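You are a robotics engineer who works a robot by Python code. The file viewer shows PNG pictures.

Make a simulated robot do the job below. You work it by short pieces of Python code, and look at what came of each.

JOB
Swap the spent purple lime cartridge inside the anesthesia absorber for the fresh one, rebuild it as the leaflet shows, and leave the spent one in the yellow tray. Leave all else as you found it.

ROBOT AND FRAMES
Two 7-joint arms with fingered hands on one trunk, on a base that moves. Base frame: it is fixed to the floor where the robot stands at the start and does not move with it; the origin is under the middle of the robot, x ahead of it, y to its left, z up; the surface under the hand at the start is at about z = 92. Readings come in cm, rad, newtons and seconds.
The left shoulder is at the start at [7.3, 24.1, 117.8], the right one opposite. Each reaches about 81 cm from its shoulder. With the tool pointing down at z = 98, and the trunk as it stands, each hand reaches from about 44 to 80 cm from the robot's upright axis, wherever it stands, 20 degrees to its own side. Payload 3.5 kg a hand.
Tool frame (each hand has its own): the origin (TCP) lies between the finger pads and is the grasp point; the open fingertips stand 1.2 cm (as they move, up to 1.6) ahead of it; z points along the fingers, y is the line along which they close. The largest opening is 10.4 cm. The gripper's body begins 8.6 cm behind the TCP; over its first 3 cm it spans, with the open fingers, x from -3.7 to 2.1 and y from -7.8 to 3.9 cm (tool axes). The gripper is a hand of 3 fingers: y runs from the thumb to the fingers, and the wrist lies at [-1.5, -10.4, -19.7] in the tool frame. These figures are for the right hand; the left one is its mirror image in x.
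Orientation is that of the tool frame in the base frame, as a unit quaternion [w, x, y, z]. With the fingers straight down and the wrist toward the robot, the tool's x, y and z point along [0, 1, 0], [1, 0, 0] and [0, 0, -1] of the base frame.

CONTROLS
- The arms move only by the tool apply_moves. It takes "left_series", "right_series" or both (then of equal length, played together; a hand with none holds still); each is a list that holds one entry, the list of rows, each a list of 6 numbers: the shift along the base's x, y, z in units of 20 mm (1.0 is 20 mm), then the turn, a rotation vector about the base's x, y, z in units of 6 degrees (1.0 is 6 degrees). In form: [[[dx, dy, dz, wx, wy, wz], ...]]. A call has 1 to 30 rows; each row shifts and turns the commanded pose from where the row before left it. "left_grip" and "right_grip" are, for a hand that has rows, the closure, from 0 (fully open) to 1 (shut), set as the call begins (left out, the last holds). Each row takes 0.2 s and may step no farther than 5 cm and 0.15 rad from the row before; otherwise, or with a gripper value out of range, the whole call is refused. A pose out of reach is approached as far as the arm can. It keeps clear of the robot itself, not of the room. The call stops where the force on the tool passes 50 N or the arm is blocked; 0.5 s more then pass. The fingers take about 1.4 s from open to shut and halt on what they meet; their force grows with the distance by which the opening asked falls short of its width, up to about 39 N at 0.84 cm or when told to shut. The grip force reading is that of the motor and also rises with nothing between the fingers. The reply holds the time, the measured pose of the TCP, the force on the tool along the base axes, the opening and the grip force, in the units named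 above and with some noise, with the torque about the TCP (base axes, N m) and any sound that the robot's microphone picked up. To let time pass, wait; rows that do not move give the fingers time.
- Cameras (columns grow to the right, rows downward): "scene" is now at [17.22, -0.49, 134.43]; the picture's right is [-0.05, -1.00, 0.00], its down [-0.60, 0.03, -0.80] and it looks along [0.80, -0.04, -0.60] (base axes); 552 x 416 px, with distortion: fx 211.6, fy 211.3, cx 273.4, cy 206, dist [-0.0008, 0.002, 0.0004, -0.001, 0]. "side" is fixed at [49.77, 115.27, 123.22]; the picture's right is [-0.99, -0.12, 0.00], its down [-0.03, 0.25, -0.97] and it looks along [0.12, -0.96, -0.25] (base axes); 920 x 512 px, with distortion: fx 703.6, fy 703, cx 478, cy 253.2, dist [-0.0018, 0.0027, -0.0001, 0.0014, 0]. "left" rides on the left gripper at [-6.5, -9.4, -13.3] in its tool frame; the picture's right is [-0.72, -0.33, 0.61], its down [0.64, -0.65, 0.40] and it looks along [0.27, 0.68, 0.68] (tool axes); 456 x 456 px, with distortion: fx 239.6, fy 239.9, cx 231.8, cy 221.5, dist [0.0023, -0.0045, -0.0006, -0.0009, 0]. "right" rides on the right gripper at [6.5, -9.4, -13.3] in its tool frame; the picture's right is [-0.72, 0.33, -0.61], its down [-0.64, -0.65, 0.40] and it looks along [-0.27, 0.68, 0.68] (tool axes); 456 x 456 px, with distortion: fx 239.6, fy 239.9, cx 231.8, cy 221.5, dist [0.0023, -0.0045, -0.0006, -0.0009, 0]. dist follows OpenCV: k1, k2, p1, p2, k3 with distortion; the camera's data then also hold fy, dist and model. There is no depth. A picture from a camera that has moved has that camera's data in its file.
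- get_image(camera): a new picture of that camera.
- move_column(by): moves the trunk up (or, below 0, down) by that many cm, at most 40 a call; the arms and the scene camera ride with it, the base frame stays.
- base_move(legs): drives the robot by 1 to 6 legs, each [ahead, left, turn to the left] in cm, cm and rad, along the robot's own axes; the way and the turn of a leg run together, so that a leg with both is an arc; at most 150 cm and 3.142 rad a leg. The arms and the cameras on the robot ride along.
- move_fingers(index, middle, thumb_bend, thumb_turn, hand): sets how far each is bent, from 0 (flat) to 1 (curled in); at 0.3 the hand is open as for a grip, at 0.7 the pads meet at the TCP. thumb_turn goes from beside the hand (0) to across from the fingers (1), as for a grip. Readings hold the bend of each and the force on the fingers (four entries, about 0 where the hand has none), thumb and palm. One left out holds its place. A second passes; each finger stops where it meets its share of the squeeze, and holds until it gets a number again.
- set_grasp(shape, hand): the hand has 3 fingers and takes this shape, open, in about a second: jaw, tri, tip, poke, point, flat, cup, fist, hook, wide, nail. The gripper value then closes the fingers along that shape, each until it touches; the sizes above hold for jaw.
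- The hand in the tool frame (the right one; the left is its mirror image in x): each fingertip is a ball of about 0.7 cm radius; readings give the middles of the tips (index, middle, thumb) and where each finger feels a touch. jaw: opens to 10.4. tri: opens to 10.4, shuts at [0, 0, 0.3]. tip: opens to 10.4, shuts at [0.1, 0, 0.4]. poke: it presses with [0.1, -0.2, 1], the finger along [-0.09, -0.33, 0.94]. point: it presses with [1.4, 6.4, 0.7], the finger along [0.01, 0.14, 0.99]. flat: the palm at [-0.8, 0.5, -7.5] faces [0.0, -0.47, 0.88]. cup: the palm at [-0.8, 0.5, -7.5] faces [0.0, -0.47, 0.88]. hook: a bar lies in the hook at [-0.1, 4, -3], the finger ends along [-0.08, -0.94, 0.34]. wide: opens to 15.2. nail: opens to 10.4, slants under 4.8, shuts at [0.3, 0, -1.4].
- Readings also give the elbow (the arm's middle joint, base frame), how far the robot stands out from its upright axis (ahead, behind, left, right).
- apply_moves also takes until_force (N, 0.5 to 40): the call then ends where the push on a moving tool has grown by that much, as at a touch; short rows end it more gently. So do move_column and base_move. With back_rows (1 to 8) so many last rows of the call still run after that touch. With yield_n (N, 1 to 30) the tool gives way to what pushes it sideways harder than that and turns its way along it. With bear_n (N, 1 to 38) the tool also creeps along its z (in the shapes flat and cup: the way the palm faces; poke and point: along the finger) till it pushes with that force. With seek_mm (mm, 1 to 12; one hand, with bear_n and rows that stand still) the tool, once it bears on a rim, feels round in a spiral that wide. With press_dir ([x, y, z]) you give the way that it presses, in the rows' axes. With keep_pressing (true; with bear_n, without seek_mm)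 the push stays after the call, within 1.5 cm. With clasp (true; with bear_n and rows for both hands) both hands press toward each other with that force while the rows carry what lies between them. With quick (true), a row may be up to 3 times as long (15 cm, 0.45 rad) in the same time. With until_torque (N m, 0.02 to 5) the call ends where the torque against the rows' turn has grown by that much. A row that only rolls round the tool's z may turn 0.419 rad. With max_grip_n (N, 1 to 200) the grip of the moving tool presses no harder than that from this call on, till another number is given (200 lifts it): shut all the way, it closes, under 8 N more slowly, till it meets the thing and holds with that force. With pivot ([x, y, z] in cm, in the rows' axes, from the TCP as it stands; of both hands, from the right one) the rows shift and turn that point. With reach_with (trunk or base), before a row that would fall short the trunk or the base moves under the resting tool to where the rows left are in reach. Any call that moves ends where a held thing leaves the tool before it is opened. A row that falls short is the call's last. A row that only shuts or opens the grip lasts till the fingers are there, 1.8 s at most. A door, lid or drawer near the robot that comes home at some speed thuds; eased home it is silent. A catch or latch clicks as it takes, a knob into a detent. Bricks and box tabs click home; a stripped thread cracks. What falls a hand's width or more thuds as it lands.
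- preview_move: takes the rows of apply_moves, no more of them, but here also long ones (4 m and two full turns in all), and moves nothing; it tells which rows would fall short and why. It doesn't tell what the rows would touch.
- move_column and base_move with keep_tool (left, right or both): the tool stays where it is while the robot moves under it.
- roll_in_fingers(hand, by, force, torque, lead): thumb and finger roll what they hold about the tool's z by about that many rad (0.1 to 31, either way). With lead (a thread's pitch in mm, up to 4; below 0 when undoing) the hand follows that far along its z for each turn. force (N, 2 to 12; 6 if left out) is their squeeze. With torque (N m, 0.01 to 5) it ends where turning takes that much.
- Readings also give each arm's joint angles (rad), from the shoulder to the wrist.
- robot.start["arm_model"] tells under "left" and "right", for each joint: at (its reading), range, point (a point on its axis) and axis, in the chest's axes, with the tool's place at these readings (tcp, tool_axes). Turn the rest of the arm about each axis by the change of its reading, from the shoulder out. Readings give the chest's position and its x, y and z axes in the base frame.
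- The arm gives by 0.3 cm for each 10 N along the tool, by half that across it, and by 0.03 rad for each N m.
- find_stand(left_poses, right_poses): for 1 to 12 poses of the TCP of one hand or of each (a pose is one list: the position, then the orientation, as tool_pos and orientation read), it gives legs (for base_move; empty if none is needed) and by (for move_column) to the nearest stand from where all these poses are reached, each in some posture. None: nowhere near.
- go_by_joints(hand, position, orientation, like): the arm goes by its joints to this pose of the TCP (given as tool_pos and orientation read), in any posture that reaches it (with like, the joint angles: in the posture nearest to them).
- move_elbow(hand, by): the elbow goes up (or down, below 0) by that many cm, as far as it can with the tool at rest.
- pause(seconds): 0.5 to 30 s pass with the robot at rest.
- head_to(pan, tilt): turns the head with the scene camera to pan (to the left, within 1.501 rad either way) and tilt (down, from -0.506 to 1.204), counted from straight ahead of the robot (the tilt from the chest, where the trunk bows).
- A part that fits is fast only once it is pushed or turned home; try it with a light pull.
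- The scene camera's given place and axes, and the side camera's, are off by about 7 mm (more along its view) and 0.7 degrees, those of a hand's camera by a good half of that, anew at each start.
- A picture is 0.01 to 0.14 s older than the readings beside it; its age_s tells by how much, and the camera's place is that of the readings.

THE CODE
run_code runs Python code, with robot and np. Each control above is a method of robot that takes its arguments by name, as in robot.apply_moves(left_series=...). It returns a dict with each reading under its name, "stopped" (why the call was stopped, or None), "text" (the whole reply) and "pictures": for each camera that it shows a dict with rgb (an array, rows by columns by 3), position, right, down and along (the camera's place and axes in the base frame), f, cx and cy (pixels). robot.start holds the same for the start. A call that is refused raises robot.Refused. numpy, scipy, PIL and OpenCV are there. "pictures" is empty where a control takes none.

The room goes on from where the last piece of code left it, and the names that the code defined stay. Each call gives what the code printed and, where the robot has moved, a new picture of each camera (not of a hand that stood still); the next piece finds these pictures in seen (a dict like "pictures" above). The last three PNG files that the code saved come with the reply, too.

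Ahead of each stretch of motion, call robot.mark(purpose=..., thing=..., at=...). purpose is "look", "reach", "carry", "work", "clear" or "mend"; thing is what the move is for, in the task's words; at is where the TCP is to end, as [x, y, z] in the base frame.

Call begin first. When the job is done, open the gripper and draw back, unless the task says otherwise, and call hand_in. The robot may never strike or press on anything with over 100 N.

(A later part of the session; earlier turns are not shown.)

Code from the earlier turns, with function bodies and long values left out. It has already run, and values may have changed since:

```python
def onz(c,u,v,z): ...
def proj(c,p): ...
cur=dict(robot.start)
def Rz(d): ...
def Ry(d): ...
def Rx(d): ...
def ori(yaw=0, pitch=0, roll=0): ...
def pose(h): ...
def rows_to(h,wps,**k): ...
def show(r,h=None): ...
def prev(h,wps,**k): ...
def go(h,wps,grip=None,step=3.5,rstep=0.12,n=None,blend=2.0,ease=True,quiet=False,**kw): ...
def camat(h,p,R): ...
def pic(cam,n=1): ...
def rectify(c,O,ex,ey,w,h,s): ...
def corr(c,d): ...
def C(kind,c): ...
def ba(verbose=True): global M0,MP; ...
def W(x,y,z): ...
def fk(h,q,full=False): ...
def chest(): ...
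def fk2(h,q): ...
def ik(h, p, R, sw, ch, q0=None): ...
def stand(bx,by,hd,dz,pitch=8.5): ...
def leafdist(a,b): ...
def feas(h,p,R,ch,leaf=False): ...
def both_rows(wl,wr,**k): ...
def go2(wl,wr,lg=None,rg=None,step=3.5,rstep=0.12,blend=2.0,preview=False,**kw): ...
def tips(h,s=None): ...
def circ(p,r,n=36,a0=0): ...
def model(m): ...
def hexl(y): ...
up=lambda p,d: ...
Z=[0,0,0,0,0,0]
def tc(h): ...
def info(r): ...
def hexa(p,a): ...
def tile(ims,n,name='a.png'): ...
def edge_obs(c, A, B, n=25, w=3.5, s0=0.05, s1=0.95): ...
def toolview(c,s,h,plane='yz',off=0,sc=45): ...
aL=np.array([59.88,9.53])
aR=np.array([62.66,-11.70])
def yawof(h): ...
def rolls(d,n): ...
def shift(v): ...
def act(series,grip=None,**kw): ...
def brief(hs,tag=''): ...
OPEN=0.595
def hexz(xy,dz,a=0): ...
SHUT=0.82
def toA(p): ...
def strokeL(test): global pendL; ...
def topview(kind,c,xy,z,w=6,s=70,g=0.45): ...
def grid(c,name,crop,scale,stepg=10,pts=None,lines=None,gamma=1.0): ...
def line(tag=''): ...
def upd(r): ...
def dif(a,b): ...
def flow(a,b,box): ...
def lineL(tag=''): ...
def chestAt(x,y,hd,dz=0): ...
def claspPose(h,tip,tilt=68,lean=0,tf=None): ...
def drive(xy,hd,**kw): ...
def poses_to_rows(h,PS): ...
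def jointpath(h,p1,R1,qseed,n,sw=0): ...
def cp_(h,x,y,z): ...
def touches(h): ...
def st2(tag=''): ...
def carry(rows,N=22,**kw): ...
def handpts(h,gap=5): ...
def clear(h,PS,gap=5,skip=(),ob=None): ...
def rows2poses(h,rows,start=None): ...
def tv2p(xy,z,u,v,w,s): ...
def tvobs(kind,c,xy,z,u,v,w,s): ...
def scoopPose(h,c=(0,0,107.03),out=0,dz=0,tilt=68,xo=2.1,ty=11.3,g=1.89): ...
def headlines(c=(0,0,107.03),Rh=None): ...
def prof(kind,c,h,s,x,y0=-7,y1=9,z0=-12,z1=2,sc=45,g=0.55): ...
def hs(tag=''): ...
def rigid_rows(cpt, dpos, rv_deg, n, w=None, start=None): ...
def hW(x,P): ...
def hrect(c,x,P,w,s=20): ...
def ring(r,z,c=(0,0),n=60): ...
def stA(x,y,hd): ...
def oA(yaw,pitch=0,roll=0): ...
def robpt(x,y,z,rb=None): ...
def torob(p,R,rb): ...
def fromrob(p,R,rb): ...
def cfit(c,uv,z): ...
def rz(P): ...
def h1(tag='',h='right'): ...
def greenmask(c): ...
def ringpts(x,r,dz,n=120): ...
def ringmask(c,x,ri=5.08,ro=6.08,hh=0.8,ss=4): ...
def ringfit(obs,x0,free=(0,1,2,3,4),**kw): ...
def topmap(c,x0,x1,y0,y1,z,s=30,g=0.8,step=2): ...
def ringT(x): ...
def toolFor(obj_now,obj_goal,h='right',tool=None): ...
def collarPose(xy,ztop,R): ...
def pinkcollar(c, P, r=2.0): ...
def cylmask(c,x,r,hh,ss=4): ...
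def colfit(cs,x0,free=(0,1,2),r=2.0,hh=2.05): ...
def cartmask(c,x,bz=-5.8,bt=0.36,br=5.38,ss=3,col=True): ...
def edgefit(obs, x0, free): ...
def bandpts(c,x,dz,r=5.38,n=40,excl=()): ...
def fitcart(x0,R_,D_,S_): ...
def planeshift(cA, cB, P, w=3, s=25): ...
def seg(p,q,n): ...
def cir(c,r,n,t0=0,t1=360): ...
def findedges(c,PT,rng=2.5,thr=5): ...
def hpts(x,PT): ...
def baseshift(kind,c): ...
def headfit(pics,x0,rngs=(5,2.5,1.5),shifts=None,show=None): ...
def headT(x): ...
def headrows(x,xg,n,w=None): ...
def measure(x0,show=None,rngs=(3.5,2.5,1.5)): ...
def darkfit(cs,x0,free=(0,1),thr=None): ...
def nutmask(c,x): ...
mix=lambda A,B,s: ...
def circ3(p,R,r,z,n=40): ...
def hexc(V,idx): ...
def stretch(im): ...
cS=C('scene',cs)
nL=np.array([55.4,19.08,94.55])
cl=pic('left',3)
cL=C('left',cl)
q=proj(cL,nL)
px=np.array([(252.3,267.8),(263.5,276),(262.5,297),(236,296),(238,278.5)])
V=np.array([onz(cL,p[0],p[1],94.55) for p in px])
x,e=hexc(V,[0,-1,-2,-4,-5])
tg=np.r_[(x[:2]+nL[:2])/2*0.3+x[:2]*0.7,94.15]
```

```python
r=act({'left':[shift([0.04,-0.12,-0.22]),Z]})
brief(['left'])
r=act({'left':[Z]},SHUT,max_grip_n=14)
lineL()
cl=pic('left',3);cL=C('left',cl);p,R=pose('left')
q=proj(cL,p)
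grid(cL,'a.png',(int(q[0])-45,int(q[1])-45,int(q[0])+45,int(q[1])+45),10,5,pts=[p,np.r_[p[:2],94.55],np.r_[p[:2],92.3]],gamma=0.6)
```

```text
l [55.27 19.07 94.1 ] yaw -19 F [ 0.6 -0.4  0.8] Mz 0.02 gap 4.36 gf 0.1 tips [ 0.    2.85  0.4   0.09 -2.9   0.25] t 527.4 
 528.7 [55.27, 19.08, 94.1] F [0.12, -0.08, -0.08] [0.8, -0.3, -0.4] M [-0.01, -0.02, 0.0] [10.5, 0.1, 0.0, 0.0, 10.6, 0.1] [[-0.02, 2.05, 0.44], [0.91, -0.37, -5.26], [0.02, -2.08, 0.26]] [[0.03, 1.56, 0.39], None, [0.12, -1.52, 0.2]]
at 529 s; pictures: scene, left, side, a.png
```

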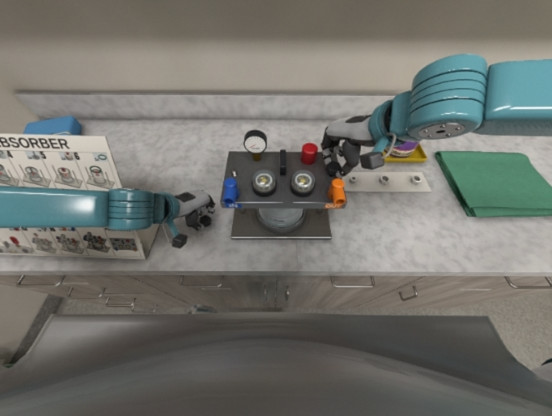

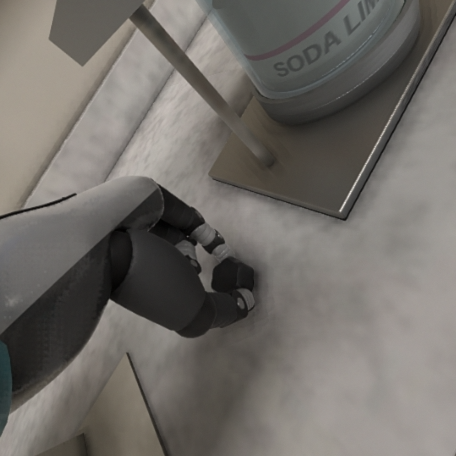

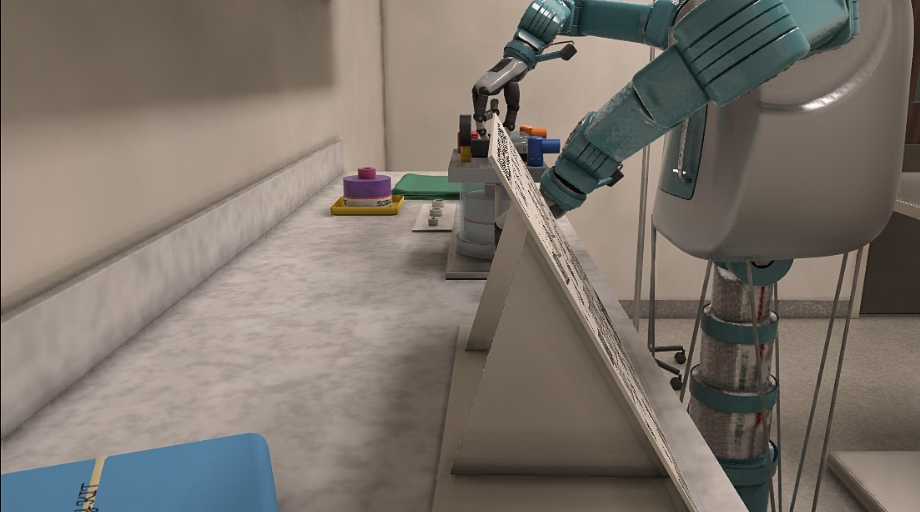

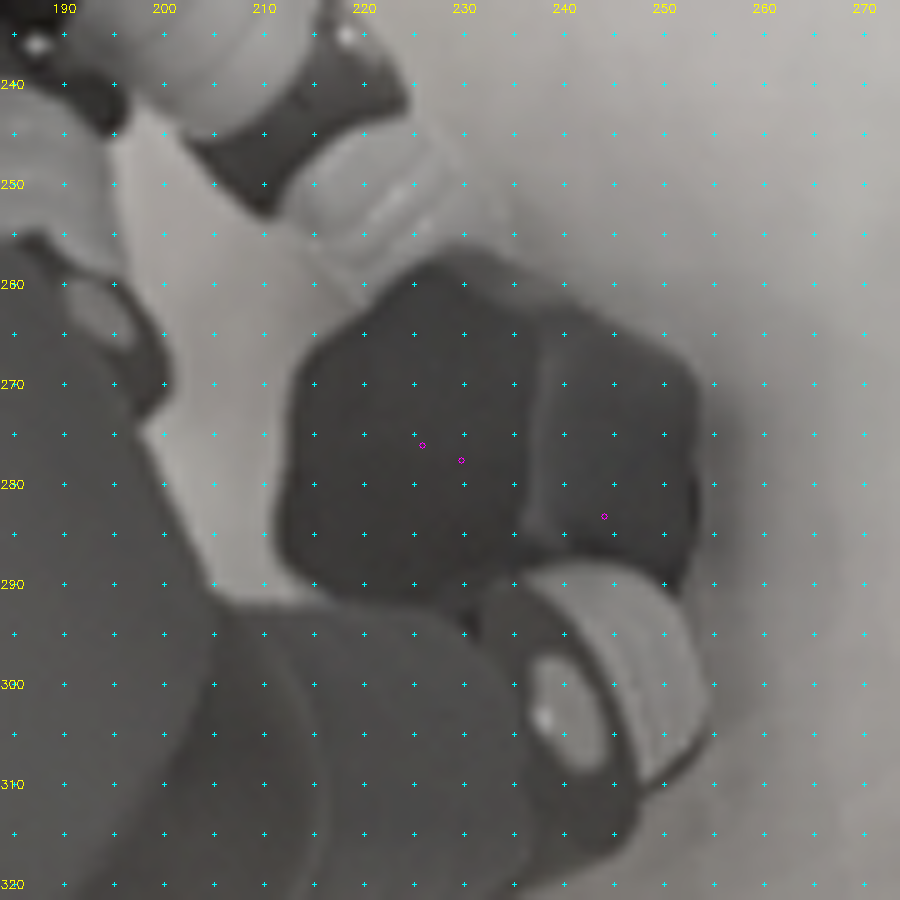

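```python
cl_grip=cl
p,R=pose('left')
wps=[(p+[0,0,3],ori(-19)),(np.array([56.0,18.6,111.5]),ori(-26)),(np.array([58.3,14.5,116.2]),ori(-50)),(np.array([59.9,9.58,116.0]),ori(-66)),(np.array([59.9,9.58,113.6]),ori(-66))]
rows=rows_to('left',wps,step=2.6,rstep=0.1)
print(len(rows),clear('left',rows2poses('left',rows),2.8))
pv=robot.preview_move(left_series=[rows])['text'];print(pv)
if 'every row' in pv:
    robot.mark(purpose='carry',thing='left black nut',at=[59.9,9.58,111.7])
    r=act({'left':rows})
    lineL();brief(['right'])
    cl=pic('left',3);cL=C('left',cl);p,R=pose('left')
    q=proj(cL,p)
    grid(cL,'a.png',(int(q[0])-40,int(q[1])-40,int(q[0])+60,int(q[1])+60),9,5,pts=[p,p+[0,0,0.45],p-[0,0,1.8],np.r_[aL,110.8],np.r_[aL,109.14]],gamma=0.6)
```

```text
16 {'head': (3.3, 15, 0), 'elbL': (3.1, 15, 24), 'gauge': (1.0, 15, 17), 'domes': (1.3, 15, 0), 'rodL': (2.1, 15, 24), 'can': (5.8, 15, 0), 'base': (5.3, 0, 0), 'counter': (1.9, 0, 0)}
every row is in reach
left fingertips at the last pose, as now bent (base frame): [[60.6, 7.7, 113.2], [60.5, 10.3, 118.9], [59.0, 11.4, 113.4]]
 532.7 [59.83, 9.59, 113.52] F  [0.2, 0.8, -0.6] M [-0.01, 0.0, 0.03] [10.4, 0.0, 0.1, 0.1, 10.5, 0.0] [[-0.02, 2.05, 0.44], [0.92, -0.22, -5.83], [0.02, -2.08, 0.26]] [[0.05, 1.54, 0.37], None, [0.12, -1.41, 0.17]] 
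 r [ 62.61 -11.72 111.63] yaw 37 F [-1.1 -1.3  3.7] Mz 0.01 gap 2.71 gf 15.5 tips [ 0.04  1.97  0.25  0.04 -2.04  0.28] t 532.7
at 533 s; pictures: scene, left, side, a.png
```

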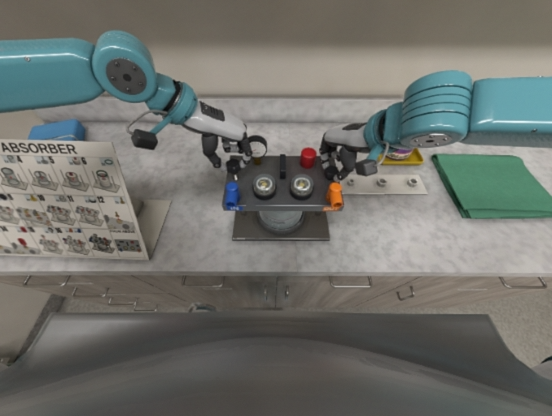

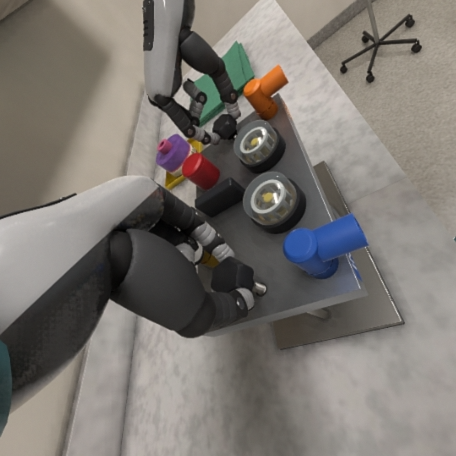

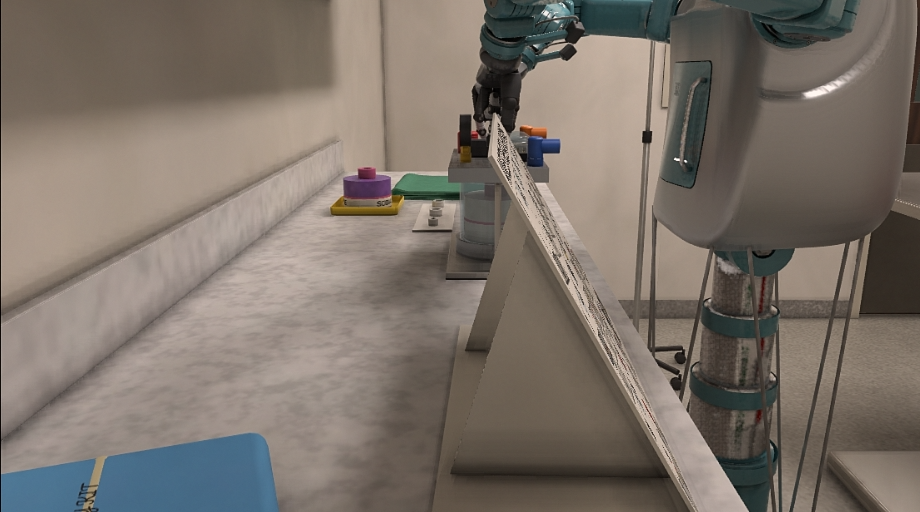

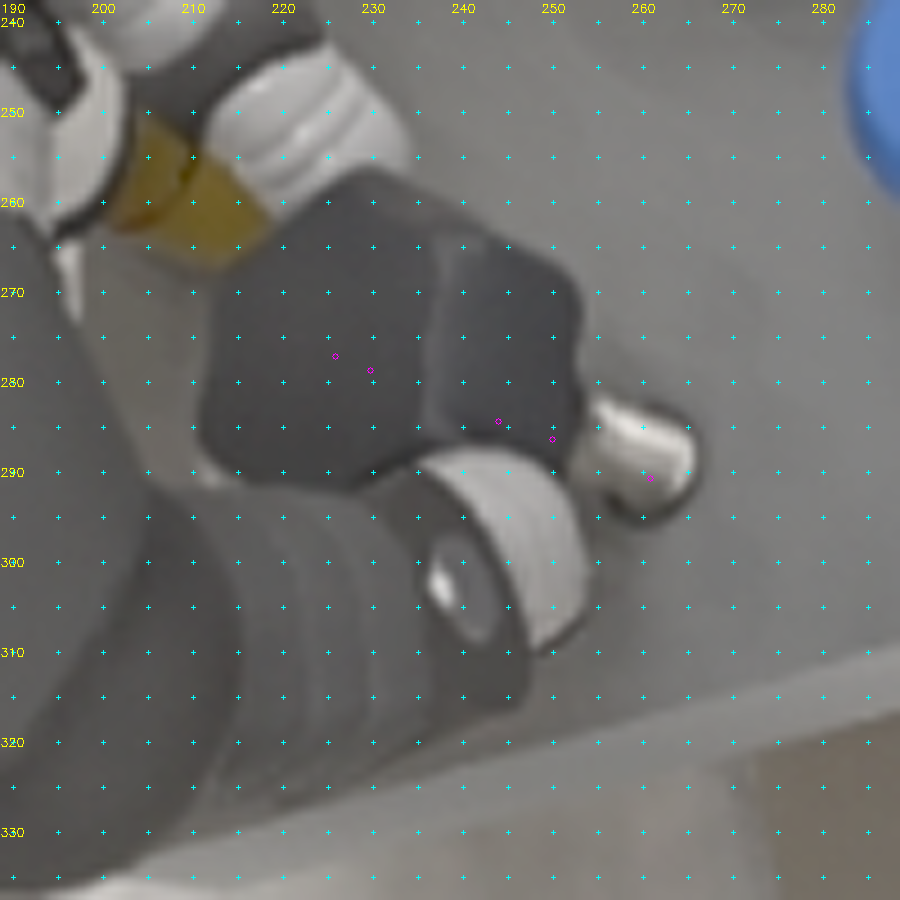

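```python
r=act({'left':[shift([0.05,-0.05,-0.5]),shift([0,0,-0.4]),shift([0,0,-0.3]),shift([0,0,-0.3]),shift([0,0,-0.25]),shift([0,0,-0.2]),shift([0,0,-0.1])]},until_force=2.5)
lineL();print(r['stopped'])
cl=pic('left',3);cL=C('left',cl);p,R=pose('left')
q=proj(cL,p)
grid(cL,'a.png',(int(q[0])-40,int(q[1])-40,int(q[0])+60,int(q[1])+60),9,5,pts=[p,p+[0,0,0.45],p-[0,0,1.8],np.r_[aL,110.8],np.r_[aL,109.14]],gamma=0.6)
```

```text
534.5 [59.83, 9.41, 111.87] F  [-3.7, 1.0, 0.0] M [-0.02, 0.04, -0.02] [10.5, 0.0, 0.1, 0.1, 12.0, 0.1] [[-0.04, 1.92, 0.36], [0.92, -0.22, -5.83], [-0.12, -2.03, 0.16]] [[-0.04, 1.43, 0.46], None, [0.03, -1.46, 0.17]] stopped in row 7 (left hand): the force on the tool changed by as much as was asked; the commanded pose now lies on the row's line, as far along as the tool got
stopped in row 7 (left hand): the force on the tool changed by as much as was asked; the commanded pose now lies on the row's line, as far along as the tool got
at 534 s; pictures: scene, left, side, a.png
```

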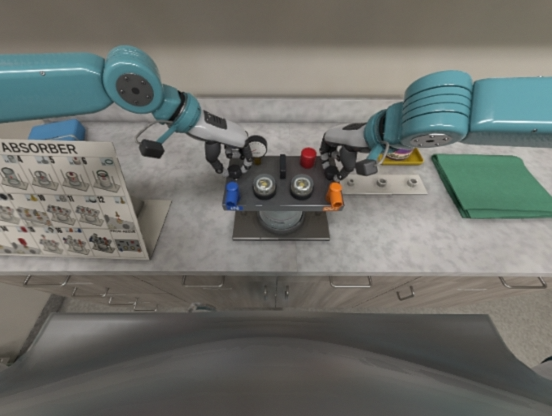

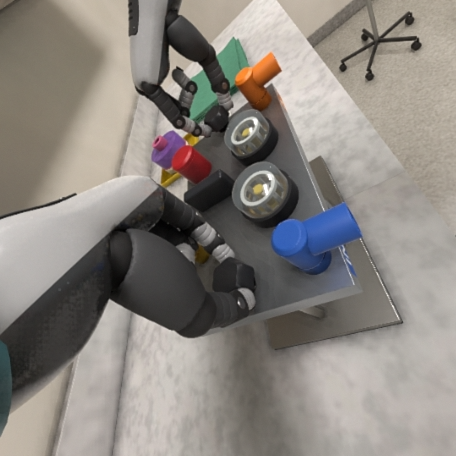

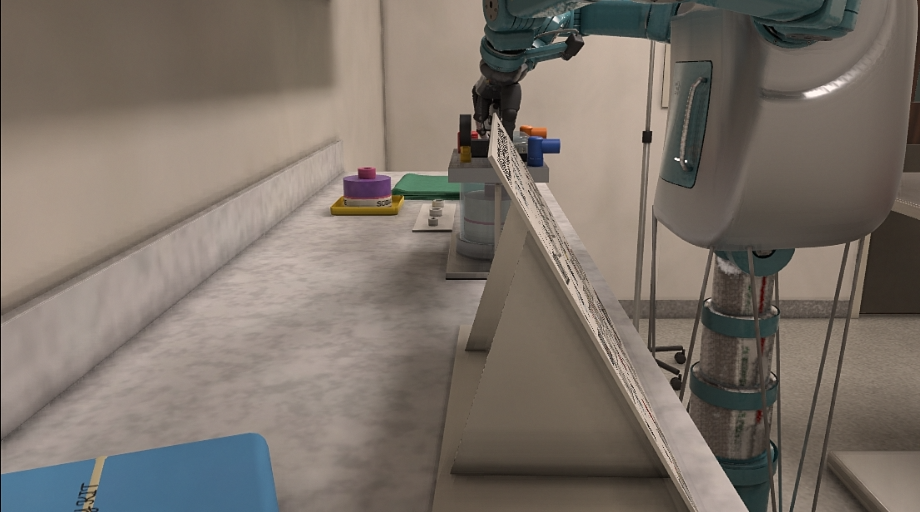

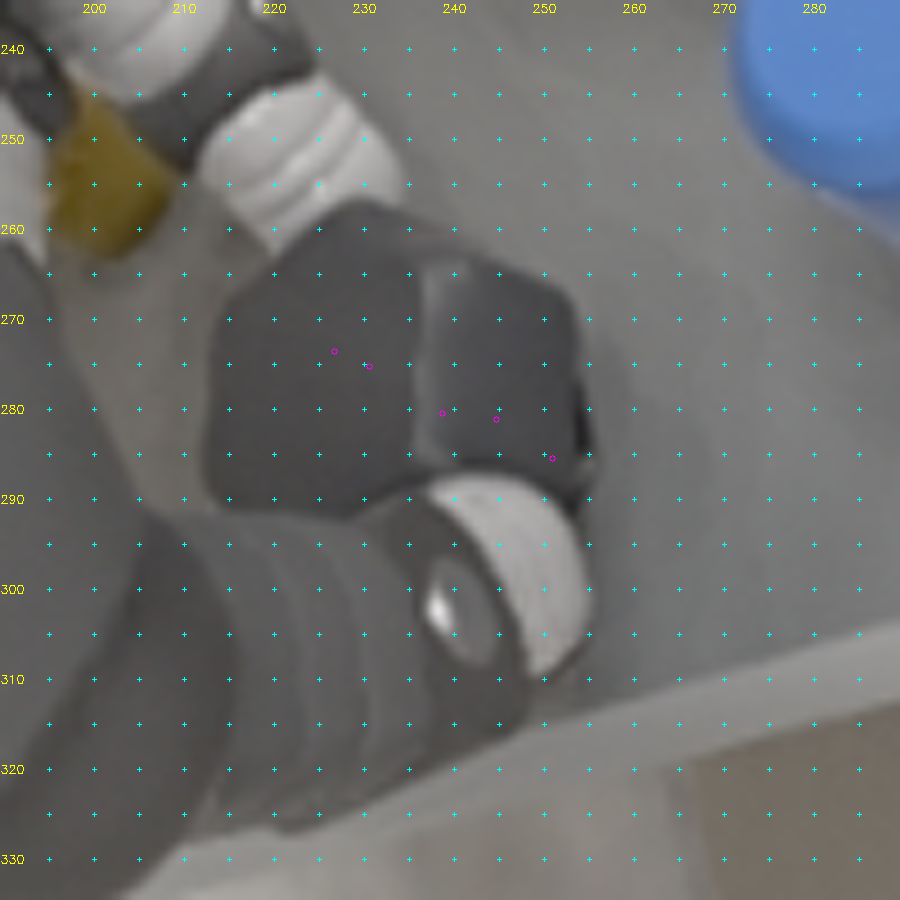

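```python
robot.mark(purpose='work',thing='left black nut',at=[59.75,9.5,111.6])
r=act({'left':[shift([-0.1,0.06,0]),Z,Z]},bear_n=2.5)
lineL();print(r['stopped']);brief(['left','right'])
```

```text
535.4 [59.77, 9.42, 111.75] F [-1.83, 0.21, 1.55] [-3.8, -0.1, 1.1] M [-0.03, 0.0, -0.03] [10.7, 0.1, 0.0, 0.0, 11.8, 0.1] [[-0.04, 1.92, 0.36], [0.92, -0.22, -5.83], [-0.12, -2.03, 0.16]] [[0.06, 1.51, 0.42], None, [0.03, -1.49, 0.25]] 
None
 l [ 59.77   9.42 111.75] yaw -66 F [-3.8 -0.1  1.1] Mz -0.03 gap 2.9 gf 14.1 tips [-0.04  1.92  0.36 -0.12 -2.03  0.16] t 535.4 
 r [ 62.58 -11.74 111.69] yaw 37 F [ 1.8 -0.9  0.6] Mz 0.01 gap 2.7 gf 15.1 tips [ 0.04  1.97  0.25  0.04 -2.04  0.28] t 535.4
at 535 s; pictures: scene, side
```

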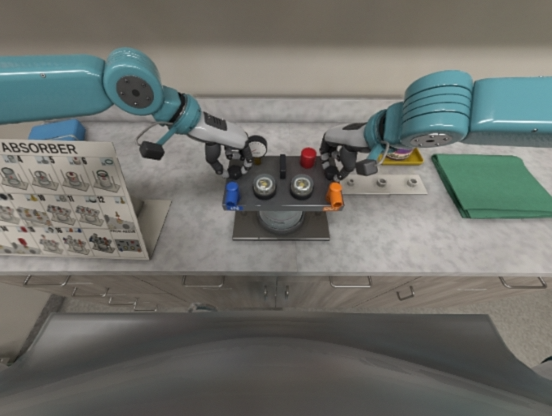

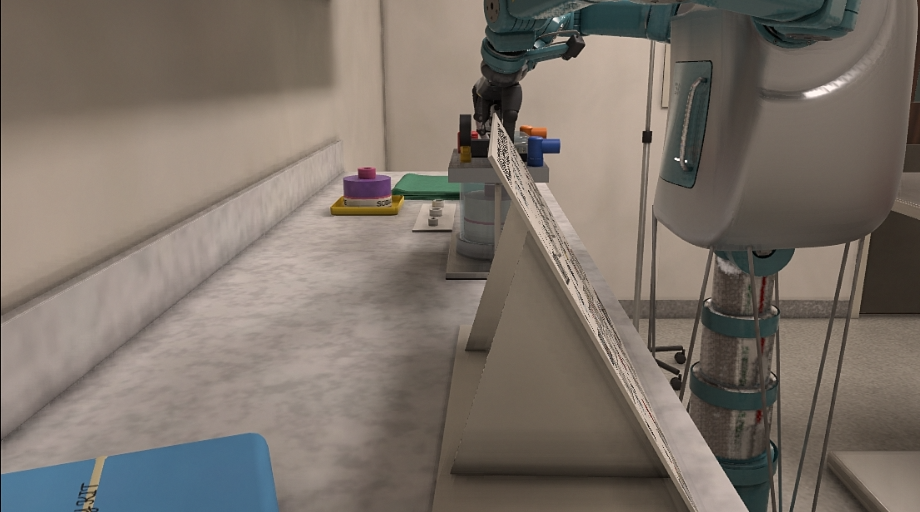

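```python
rows=rolls(-80,7);rows[0][0]=-0.03
r=act({'left':rows},bear_n=3,until_torque=0.3)
lineL();print(r['stopped']);brief(['left','right'])
cl=pic('left',3);cL=C('left',cl);p,R=pose('left')
q=proj(cL,p)
grid(cL,'a.png',(int(q[0])-40,int(q[1])-40,int(q[0])+60,int(q[1])+60),9,5,pts=[p,p+[0,0,0.45],p-[0,0,1.8],np.r_[aL,110.8],np.r_[aL,109.14]],gamma=0.6)
```

```text
537.2 [59.75, 9.77, 111.67] F  [-0.9, 4.7, 2.7] M [0.0, -0.01, 0.06] [10.3, 0.0, 0.0, 0.0, 13.0, 0.0] [[-0.04, 1.92, 0.36], [0.92, -0.22, -5.83], [-0.28, -2.14, 0.32]] [[0.01, 1.5, 0.2], None, [-0.05, -1.58, 0.26]] 
None
 l [ 59.75   9.77 111.67] yaw -146 F [-0.9  4.7  2.7] Mz 0.06 gap 2.82 gf 13.7 tips [-0.04  1.92  0.36 -0.28 -2.14  0.32] t 537.2 
 r [ 62.57 -11.72 111.69] yaw 37 F [ 0.6 -1.5  1.1] Mz -0.03 gap 2.66 gf 15.2 tips [-0.02  1.98  0.33 -0.14 -2.01  0.36] t 537.2
at 537 s; pictures: scene, left, side, a.png
```

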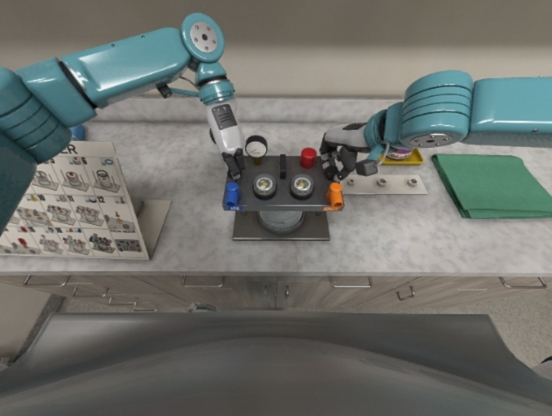

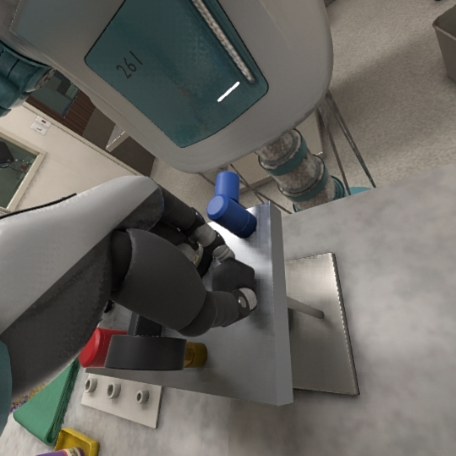

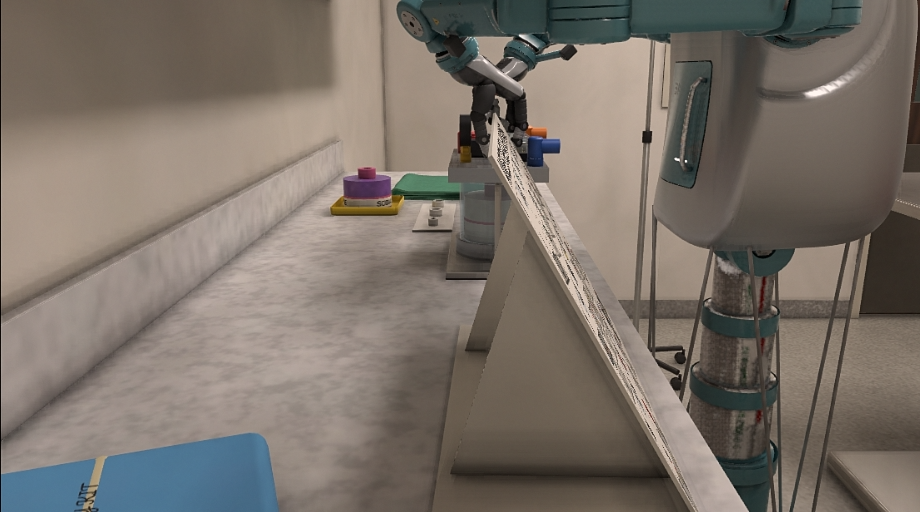

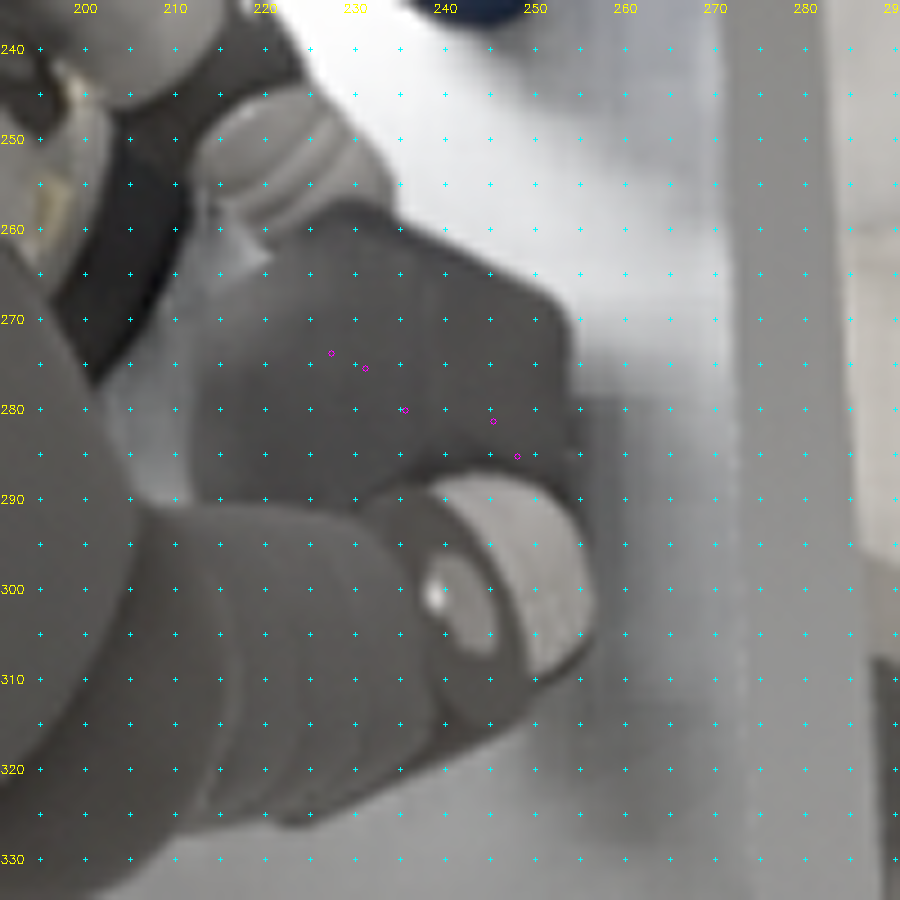

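```python
robot.mark(purpose='work',thing='two black nuts',at=[62.62,-11.75,111.3])
turned={'left':80.0,'right':119.0}
START={'left':-66,'right':157};STR={'left':80,'right':120}
def back(hs,adj=None,n=6):
    S={}
    for h in hs:
        d=np.array(adj[h],float) if adj and h in adj else np.zeros(3)
        rr=rolls(START[h]-yawof(h),n)
        for x in rr:
            for k in range(3): x[k]=float(d[k]/2/n)
        S[h]=[Z,Z]+rr
    return act(S,OPEN)
def stroke(hs,n=7,gripn=12,**kw):
    y0={h:yawof(h) for h in hs};S={}
    for h in hs:
        rr=rolls(-STR[h],n)
        if 'bear_n' not in kw:
            for x in rr: x[2]=float(x[5]*6/360*0.15/2)
        S[h]=[Z]+rr
    r=act(S,SHUT,max_grip_n=gripn,**kw)
    for h in hs: turned[h]+=y0[h]-yawof(h)
    return r
B=['left','right']
back(B);brief(B,'back')
r=stroke(B,bear_n=2.5);brief(B,'turn');print(turned)
```

```text
back l [ 59.67   9.63 111.66] yaw -66 F [ 0.4  0.  -0.6] Mz -0.01 gap 4.3 gf 0.0 tips [ 0.06  2.82  0.4   0.01 -2.86  0.3 ] t 541.5 
back r [ 62.6  -11.58 111.75] yaw 157 F [ 0.3  0.4 -0.9] Mz -0.03 gap 4.26 gf 0.0 tips [-0.08  2.8   0.39 -0.01 -2.84  0.35] t 541.5 
turn l [ 59.78   9.59 111.46] yaw -146 F [0.4 3.5 3.2] Mz 0.08 gap 3.0 gf 12.0 tips [ 0.03  1.91  0.28 -0.12 -2.13  0.32] t 544.8 
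turn r [ 62.75 -11.65 111.3 ] yaw 37 F [ 2.8 -3.   2.7] Mz 0.03 gap 2.86 gf 11.5 tips [-0.03  1.91  0.26 -0.13 -2.02  0.23] t 544.8 
{'left': np.float64(159.49016015532635), 'right': np.float64(239.23751439164397)}
at 545 s; pictures: scene, side
```

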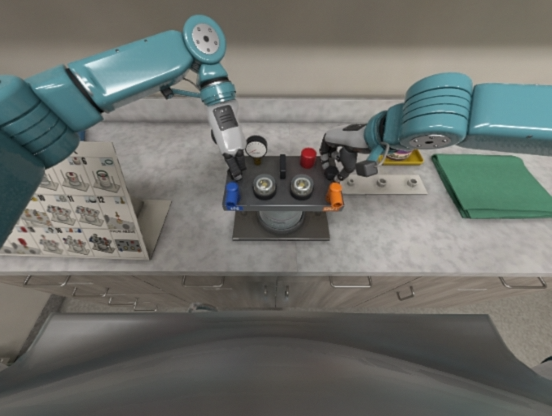

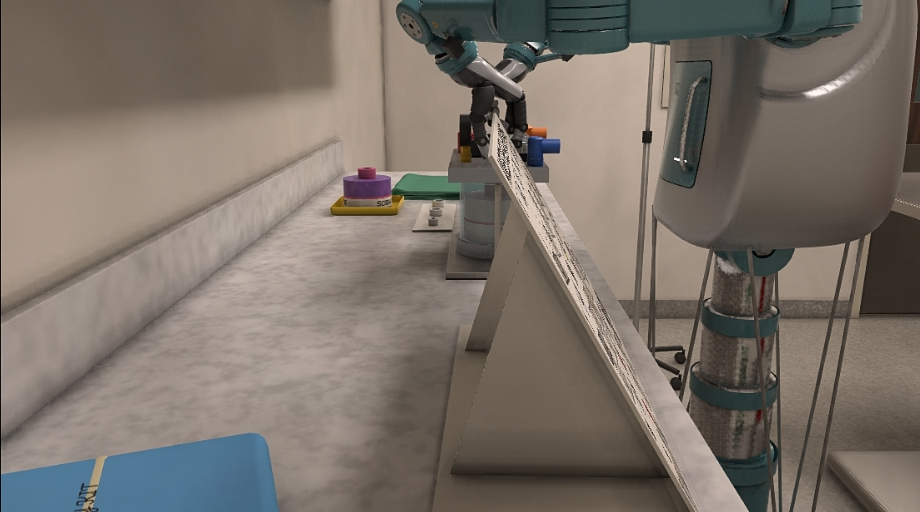

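```python
def back(hs,adj=None,n=6):
    S={}
    for h in hs:
        d=np.array(adj[h],float) if adj and h in adj else np.zeros(3)
        rr=rolls(START[h]-yawof(h),n)
        for x in rr:
            for k in range(3): x[k]=float(d[k]/2/n)
        S[h]=[Z]+rr
    return act(S,OPEN)
def ok(hs):
    return (not cur['stopped']) and all(np.linalg.norm(cur[h+'_force'])<10 and abs(cur[h+'_moment'][2])<0.16 and 2.4<cur[h+'_finger_gap']<3.3 for h in hs)
adj={'left':[0,0.04,0.03],'right':[0.02,-0.12,0.1]}
for i in range(3):
    back(B,adj);adj=None;brief(B,'back')
    if cur['stopped']: break
    r=stroke(B);brief(B,'turn')
    if not ok(B): break
print(turned)
def nutview(h,name):
    c=C(h,pic(h,3));a=aL if h=='left' else aR;p,R=pose(h);q=proj(c,np.r_[a,111.0])
    grid(c,name,(int(q[0])-40,int(q[1])-40,int(q[0])+40,int(q[1])+40),11,5,pts=[np.r_[a,112.1],np.r_[a,111.45],np.r_[a,109.14]],gamma=0.6);return c
c1=nutview('left','a.png');c2=nutview('right','b.png')
```

```text
back l [ 59.73   9.67 111.42] yaw -66 F [0.2 0.9 0.1] Mz 0.05 gap 4.23 gf 0.2 tips [ 0.06  2.86  0.39  0.   -2.85  0.27] t 547.8 
back r [ 62.51 -11.84 111.55] yaw 157 F [-0.6 -0.3  0. ] Mz 0.01 gap 4.38 gf 0.0 tips [ 0.03  2.76  0.42 -0.05 -2.95  0.26] t 547.8 
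turn l [ 59.75   9.81 111.42] yaw -146 F [-1.6  3.8  1.3] Mz 0.05 gap 2.99 gf 12.0 tips [-0.05  2.01  0.32 -0.16 -2.07  0.27] t 550.6 
turn r [ 62.62 -11.76 111.56] yaw 37 F [ 1.2 -1.1  0.6] Mz 0.05 gap 2.83 gf 11.6 tips [ 0.1   2.    0.39 -0.13 -2.03  0.25] t 550.6 
back l [ 59.84   9.56 111.43] yaw -66 F [ 0.3 -0.1 -0.4] Mz -0.05 gap 4.29 gf 0.0 tips [ 0.    2.77  0.34  0.   -2.8   0.36] t 554.8 
back r [ 62.59 -11.79 111.57] yaw 157 F [-0.7 -0.3  0.1] Mz 0.02 gap 4.24 gf 0.1 tips [-0.01  2.74  0.38 -0.02 -2.76  0.16] t 554.8 
turn l [ 59.85   9.64 111.31] yaw -146 F [3.4 0.  0.5] Mz 0.02 gap 2.86 gf 12.2 tips [-0.05  1.95  0.37 -0.11 -2.1   0.23] t 557.3 
turn r [ 62.65 -11.8  111.51] yaw 37 F [0.5 1.7 2.1] Mz 0.06 gap 2.78 gf 12.2 tips [ 0.03  2.04  0.3  -0.09 -1.95  0.28] t 557.3 
back l [ 59.81   9.56 111.4 ] yaw -67 F [-0.2  0.5 -0.3] Mz 0.01 gap 4.29 gf 0.2 tips [ 0.01  2.78  0.43 -0.02 -2.91  0.38] t 560.2 
back r [ 62.52 -11.86 111.27] yaw 157 F [1.2 0.3 0.4] Mz 0.02 gap 4.25 gf 0.1 tips [-0.06  2.81  0.4   0.03 -2.91  0.27] t 560.2 
turn l [ 59.76   9.79 111.39] yaw -146 F [2.2 2.  0.1] Mz 0.02 gap 2.93 gf 11.8 tips [-0.1   1.99  0.34  0.05 -2.11  0.31] t 563.0 
turn r [ 62.68 -11.84 111.37] yaw 37 F [-0.9  0.   0.7] Mz 0.06 gap 2.88 gf 12.2 tips [ 0.11  1.96  0.32 -0.1  -2.16  0.27] t 563.0 
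{'left': np.float64(398.7827685026712), 'right': np.float64(599.0744941357142)}
at 563 s; pictures: scene, side, a.png, b.png
```

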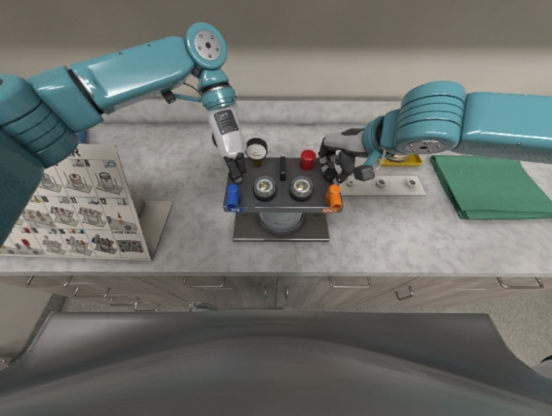

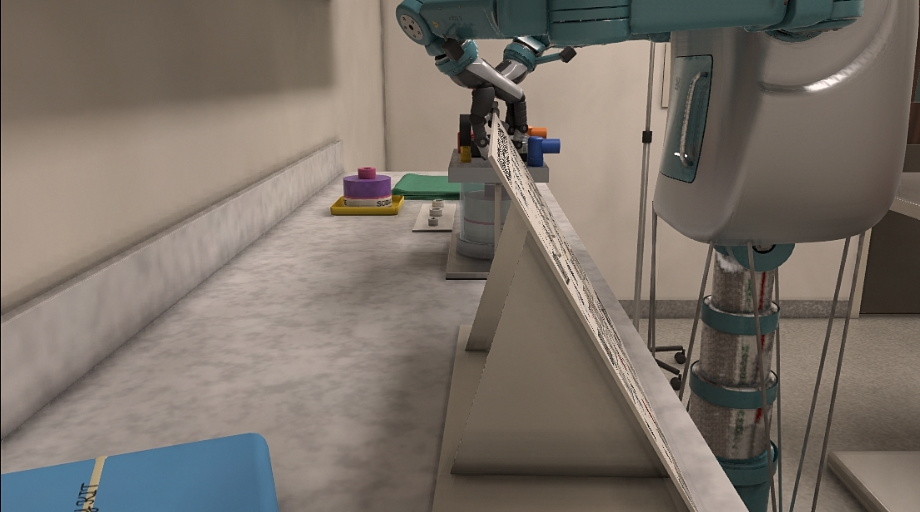

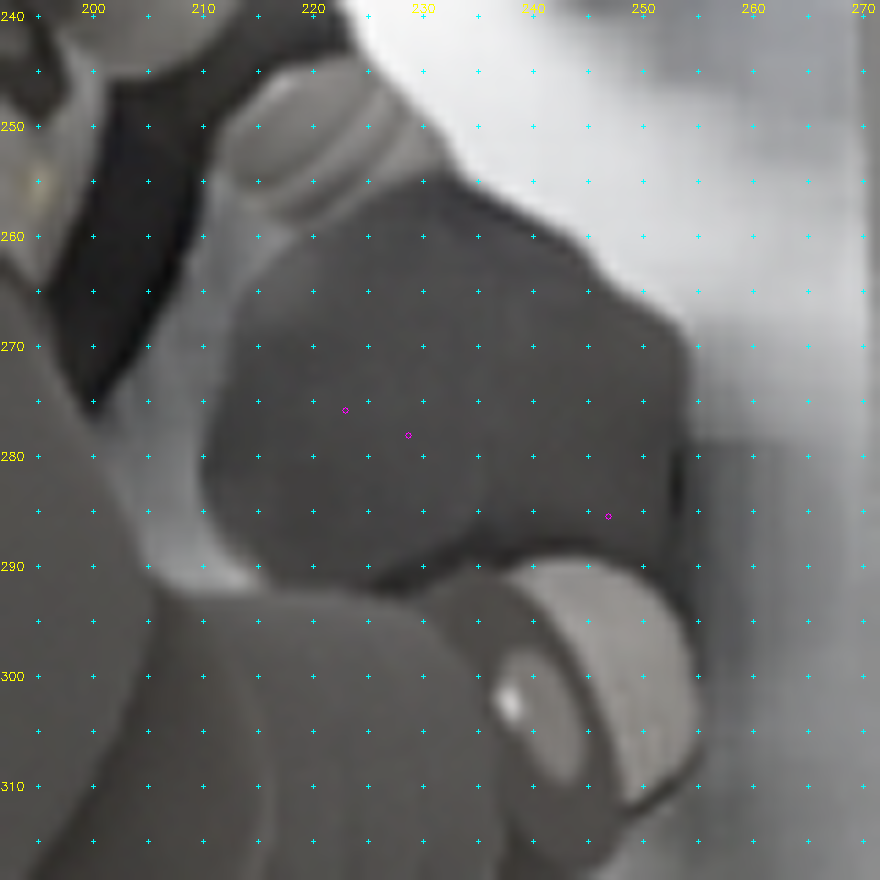

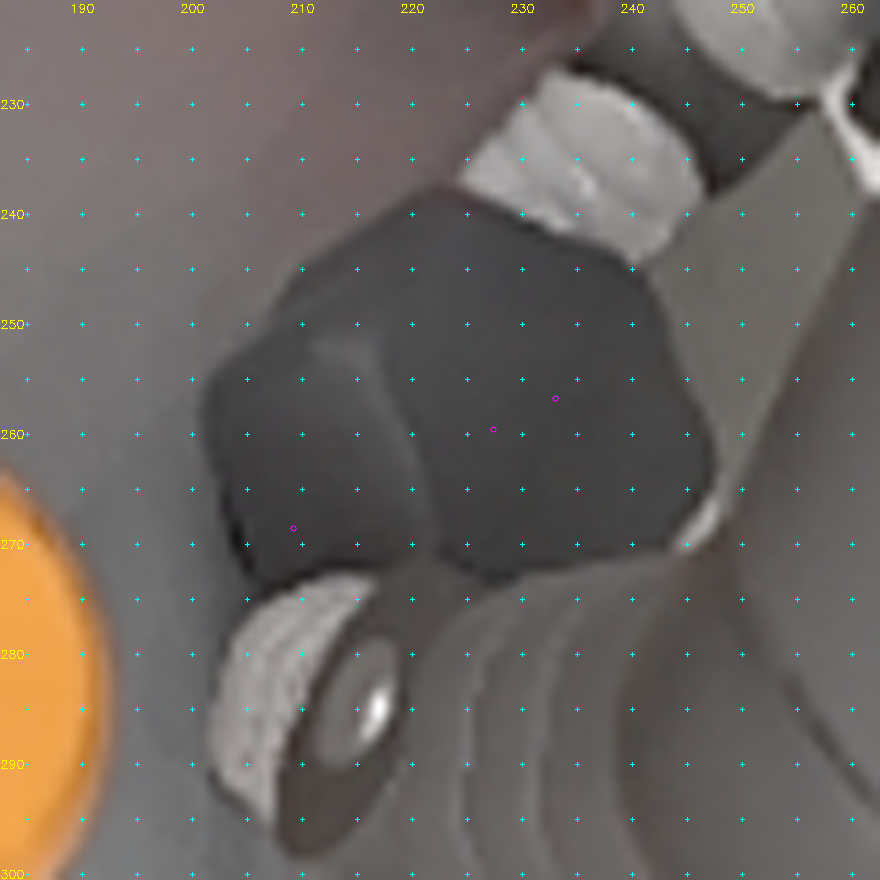

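```python
for i in range(5):
    back(B)
    if cur['stopped']: brief(B,'back');break
    r=stroke(B);brief(B,'turn')
    if not ok(B): break
print(turned)
c1=nutview('left','a.png');c2=nutview('right','b.png')
```

```text
turn l [ 59.81   9.68 111.31] yaw -146 F [-0.4  1.5  0.4] Mz 0.03 gap 2.94 gf 11.5 tips [ 0.    2.08  0.3  -0.17 -2.14  0.25] t 568.5 
turn r [ 62.56 -11.64 111.26] yaw 37 F [ 0.5 -0.3  0.1] Mz 0.02 gap 2.96 gf 12.5 tips [ 0.02  2.03  0.27 -0.12 -1.98  0.3 ] t 568.5 
turn l [ 59.84   9.56 111.22] yaw -146 F [1.5 3.  1.6] Mz 0.01 gap 2.8 gf 11.7 tips [ 0.03  1.98  0.29 -0.02 -2.09  0.31] t 573.8 
turn r [ 62.68 -11.73 111.34] yaw 37 F [ 3.5 -0.4 -0.1] Mz 0.05 gap 2.78 gf 12.1 tips [-0.06  1.99  0.37 -0.1  -2.01  0.2 ] t 573.8 
turn l [ 59.82   9.81 111.2 ] yaw -146 F [-1.2  1.2  0.1] Mz 0.02 gap 2.85 gf 5.7 tips [-0.18  2.15  0.3  -0.16 -2.09  0.34] t 579.3 
turn r [ 62.6  -11.7  111.26] yaw 37 F [2.2 3.2 0.4] Mz -0.02 gap 2.86 gf 12.3 tips [ 0.01  1.98  0.42  0.04 -1.96  0.17] t 579.3 
turn l [ 59.87   9.57 111.08] yaw -146 F [ 4.2  1.4 -0.8] Mz 0.03 gap 2.91 gf 11.7 tips [-0.06  1.88  0.3   0.05 -2.18  0.22] t 584.8 
turn r [ 62.69 -11.8  111.22] yaw 37 F [ 0.9 -0.5 -1.3] Mz 0.01 gap 2.89 gf 11.9 tips [ 0.12  1.95  0.3  -0.17 -1.97  0.16] t 584.8 
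turn l [ 59.73   9.6  111.04] yaw -146 F [2.4 1.  0.6] Mz 0.02 gap 2.72 gf 11.9 tips [ 0.    1.88  0.39  0.05 -2.06  0.31] t 591.0 
turn r [ 62.62 -11.88 110.99] yaw 37 F [-0.1 -0.7 -0.7] Mz 0.04 gap 2.74 gf 12.0 tips [ 0.02  2.07  0.41 -0.07 -1.97  0.13] t 591.0 
{'left': np.float64(797.7101516400569), 'right': np.float64(1199.2732150818615)}
at 591 s; pictures: scene, left, side, a.png, b.png
```

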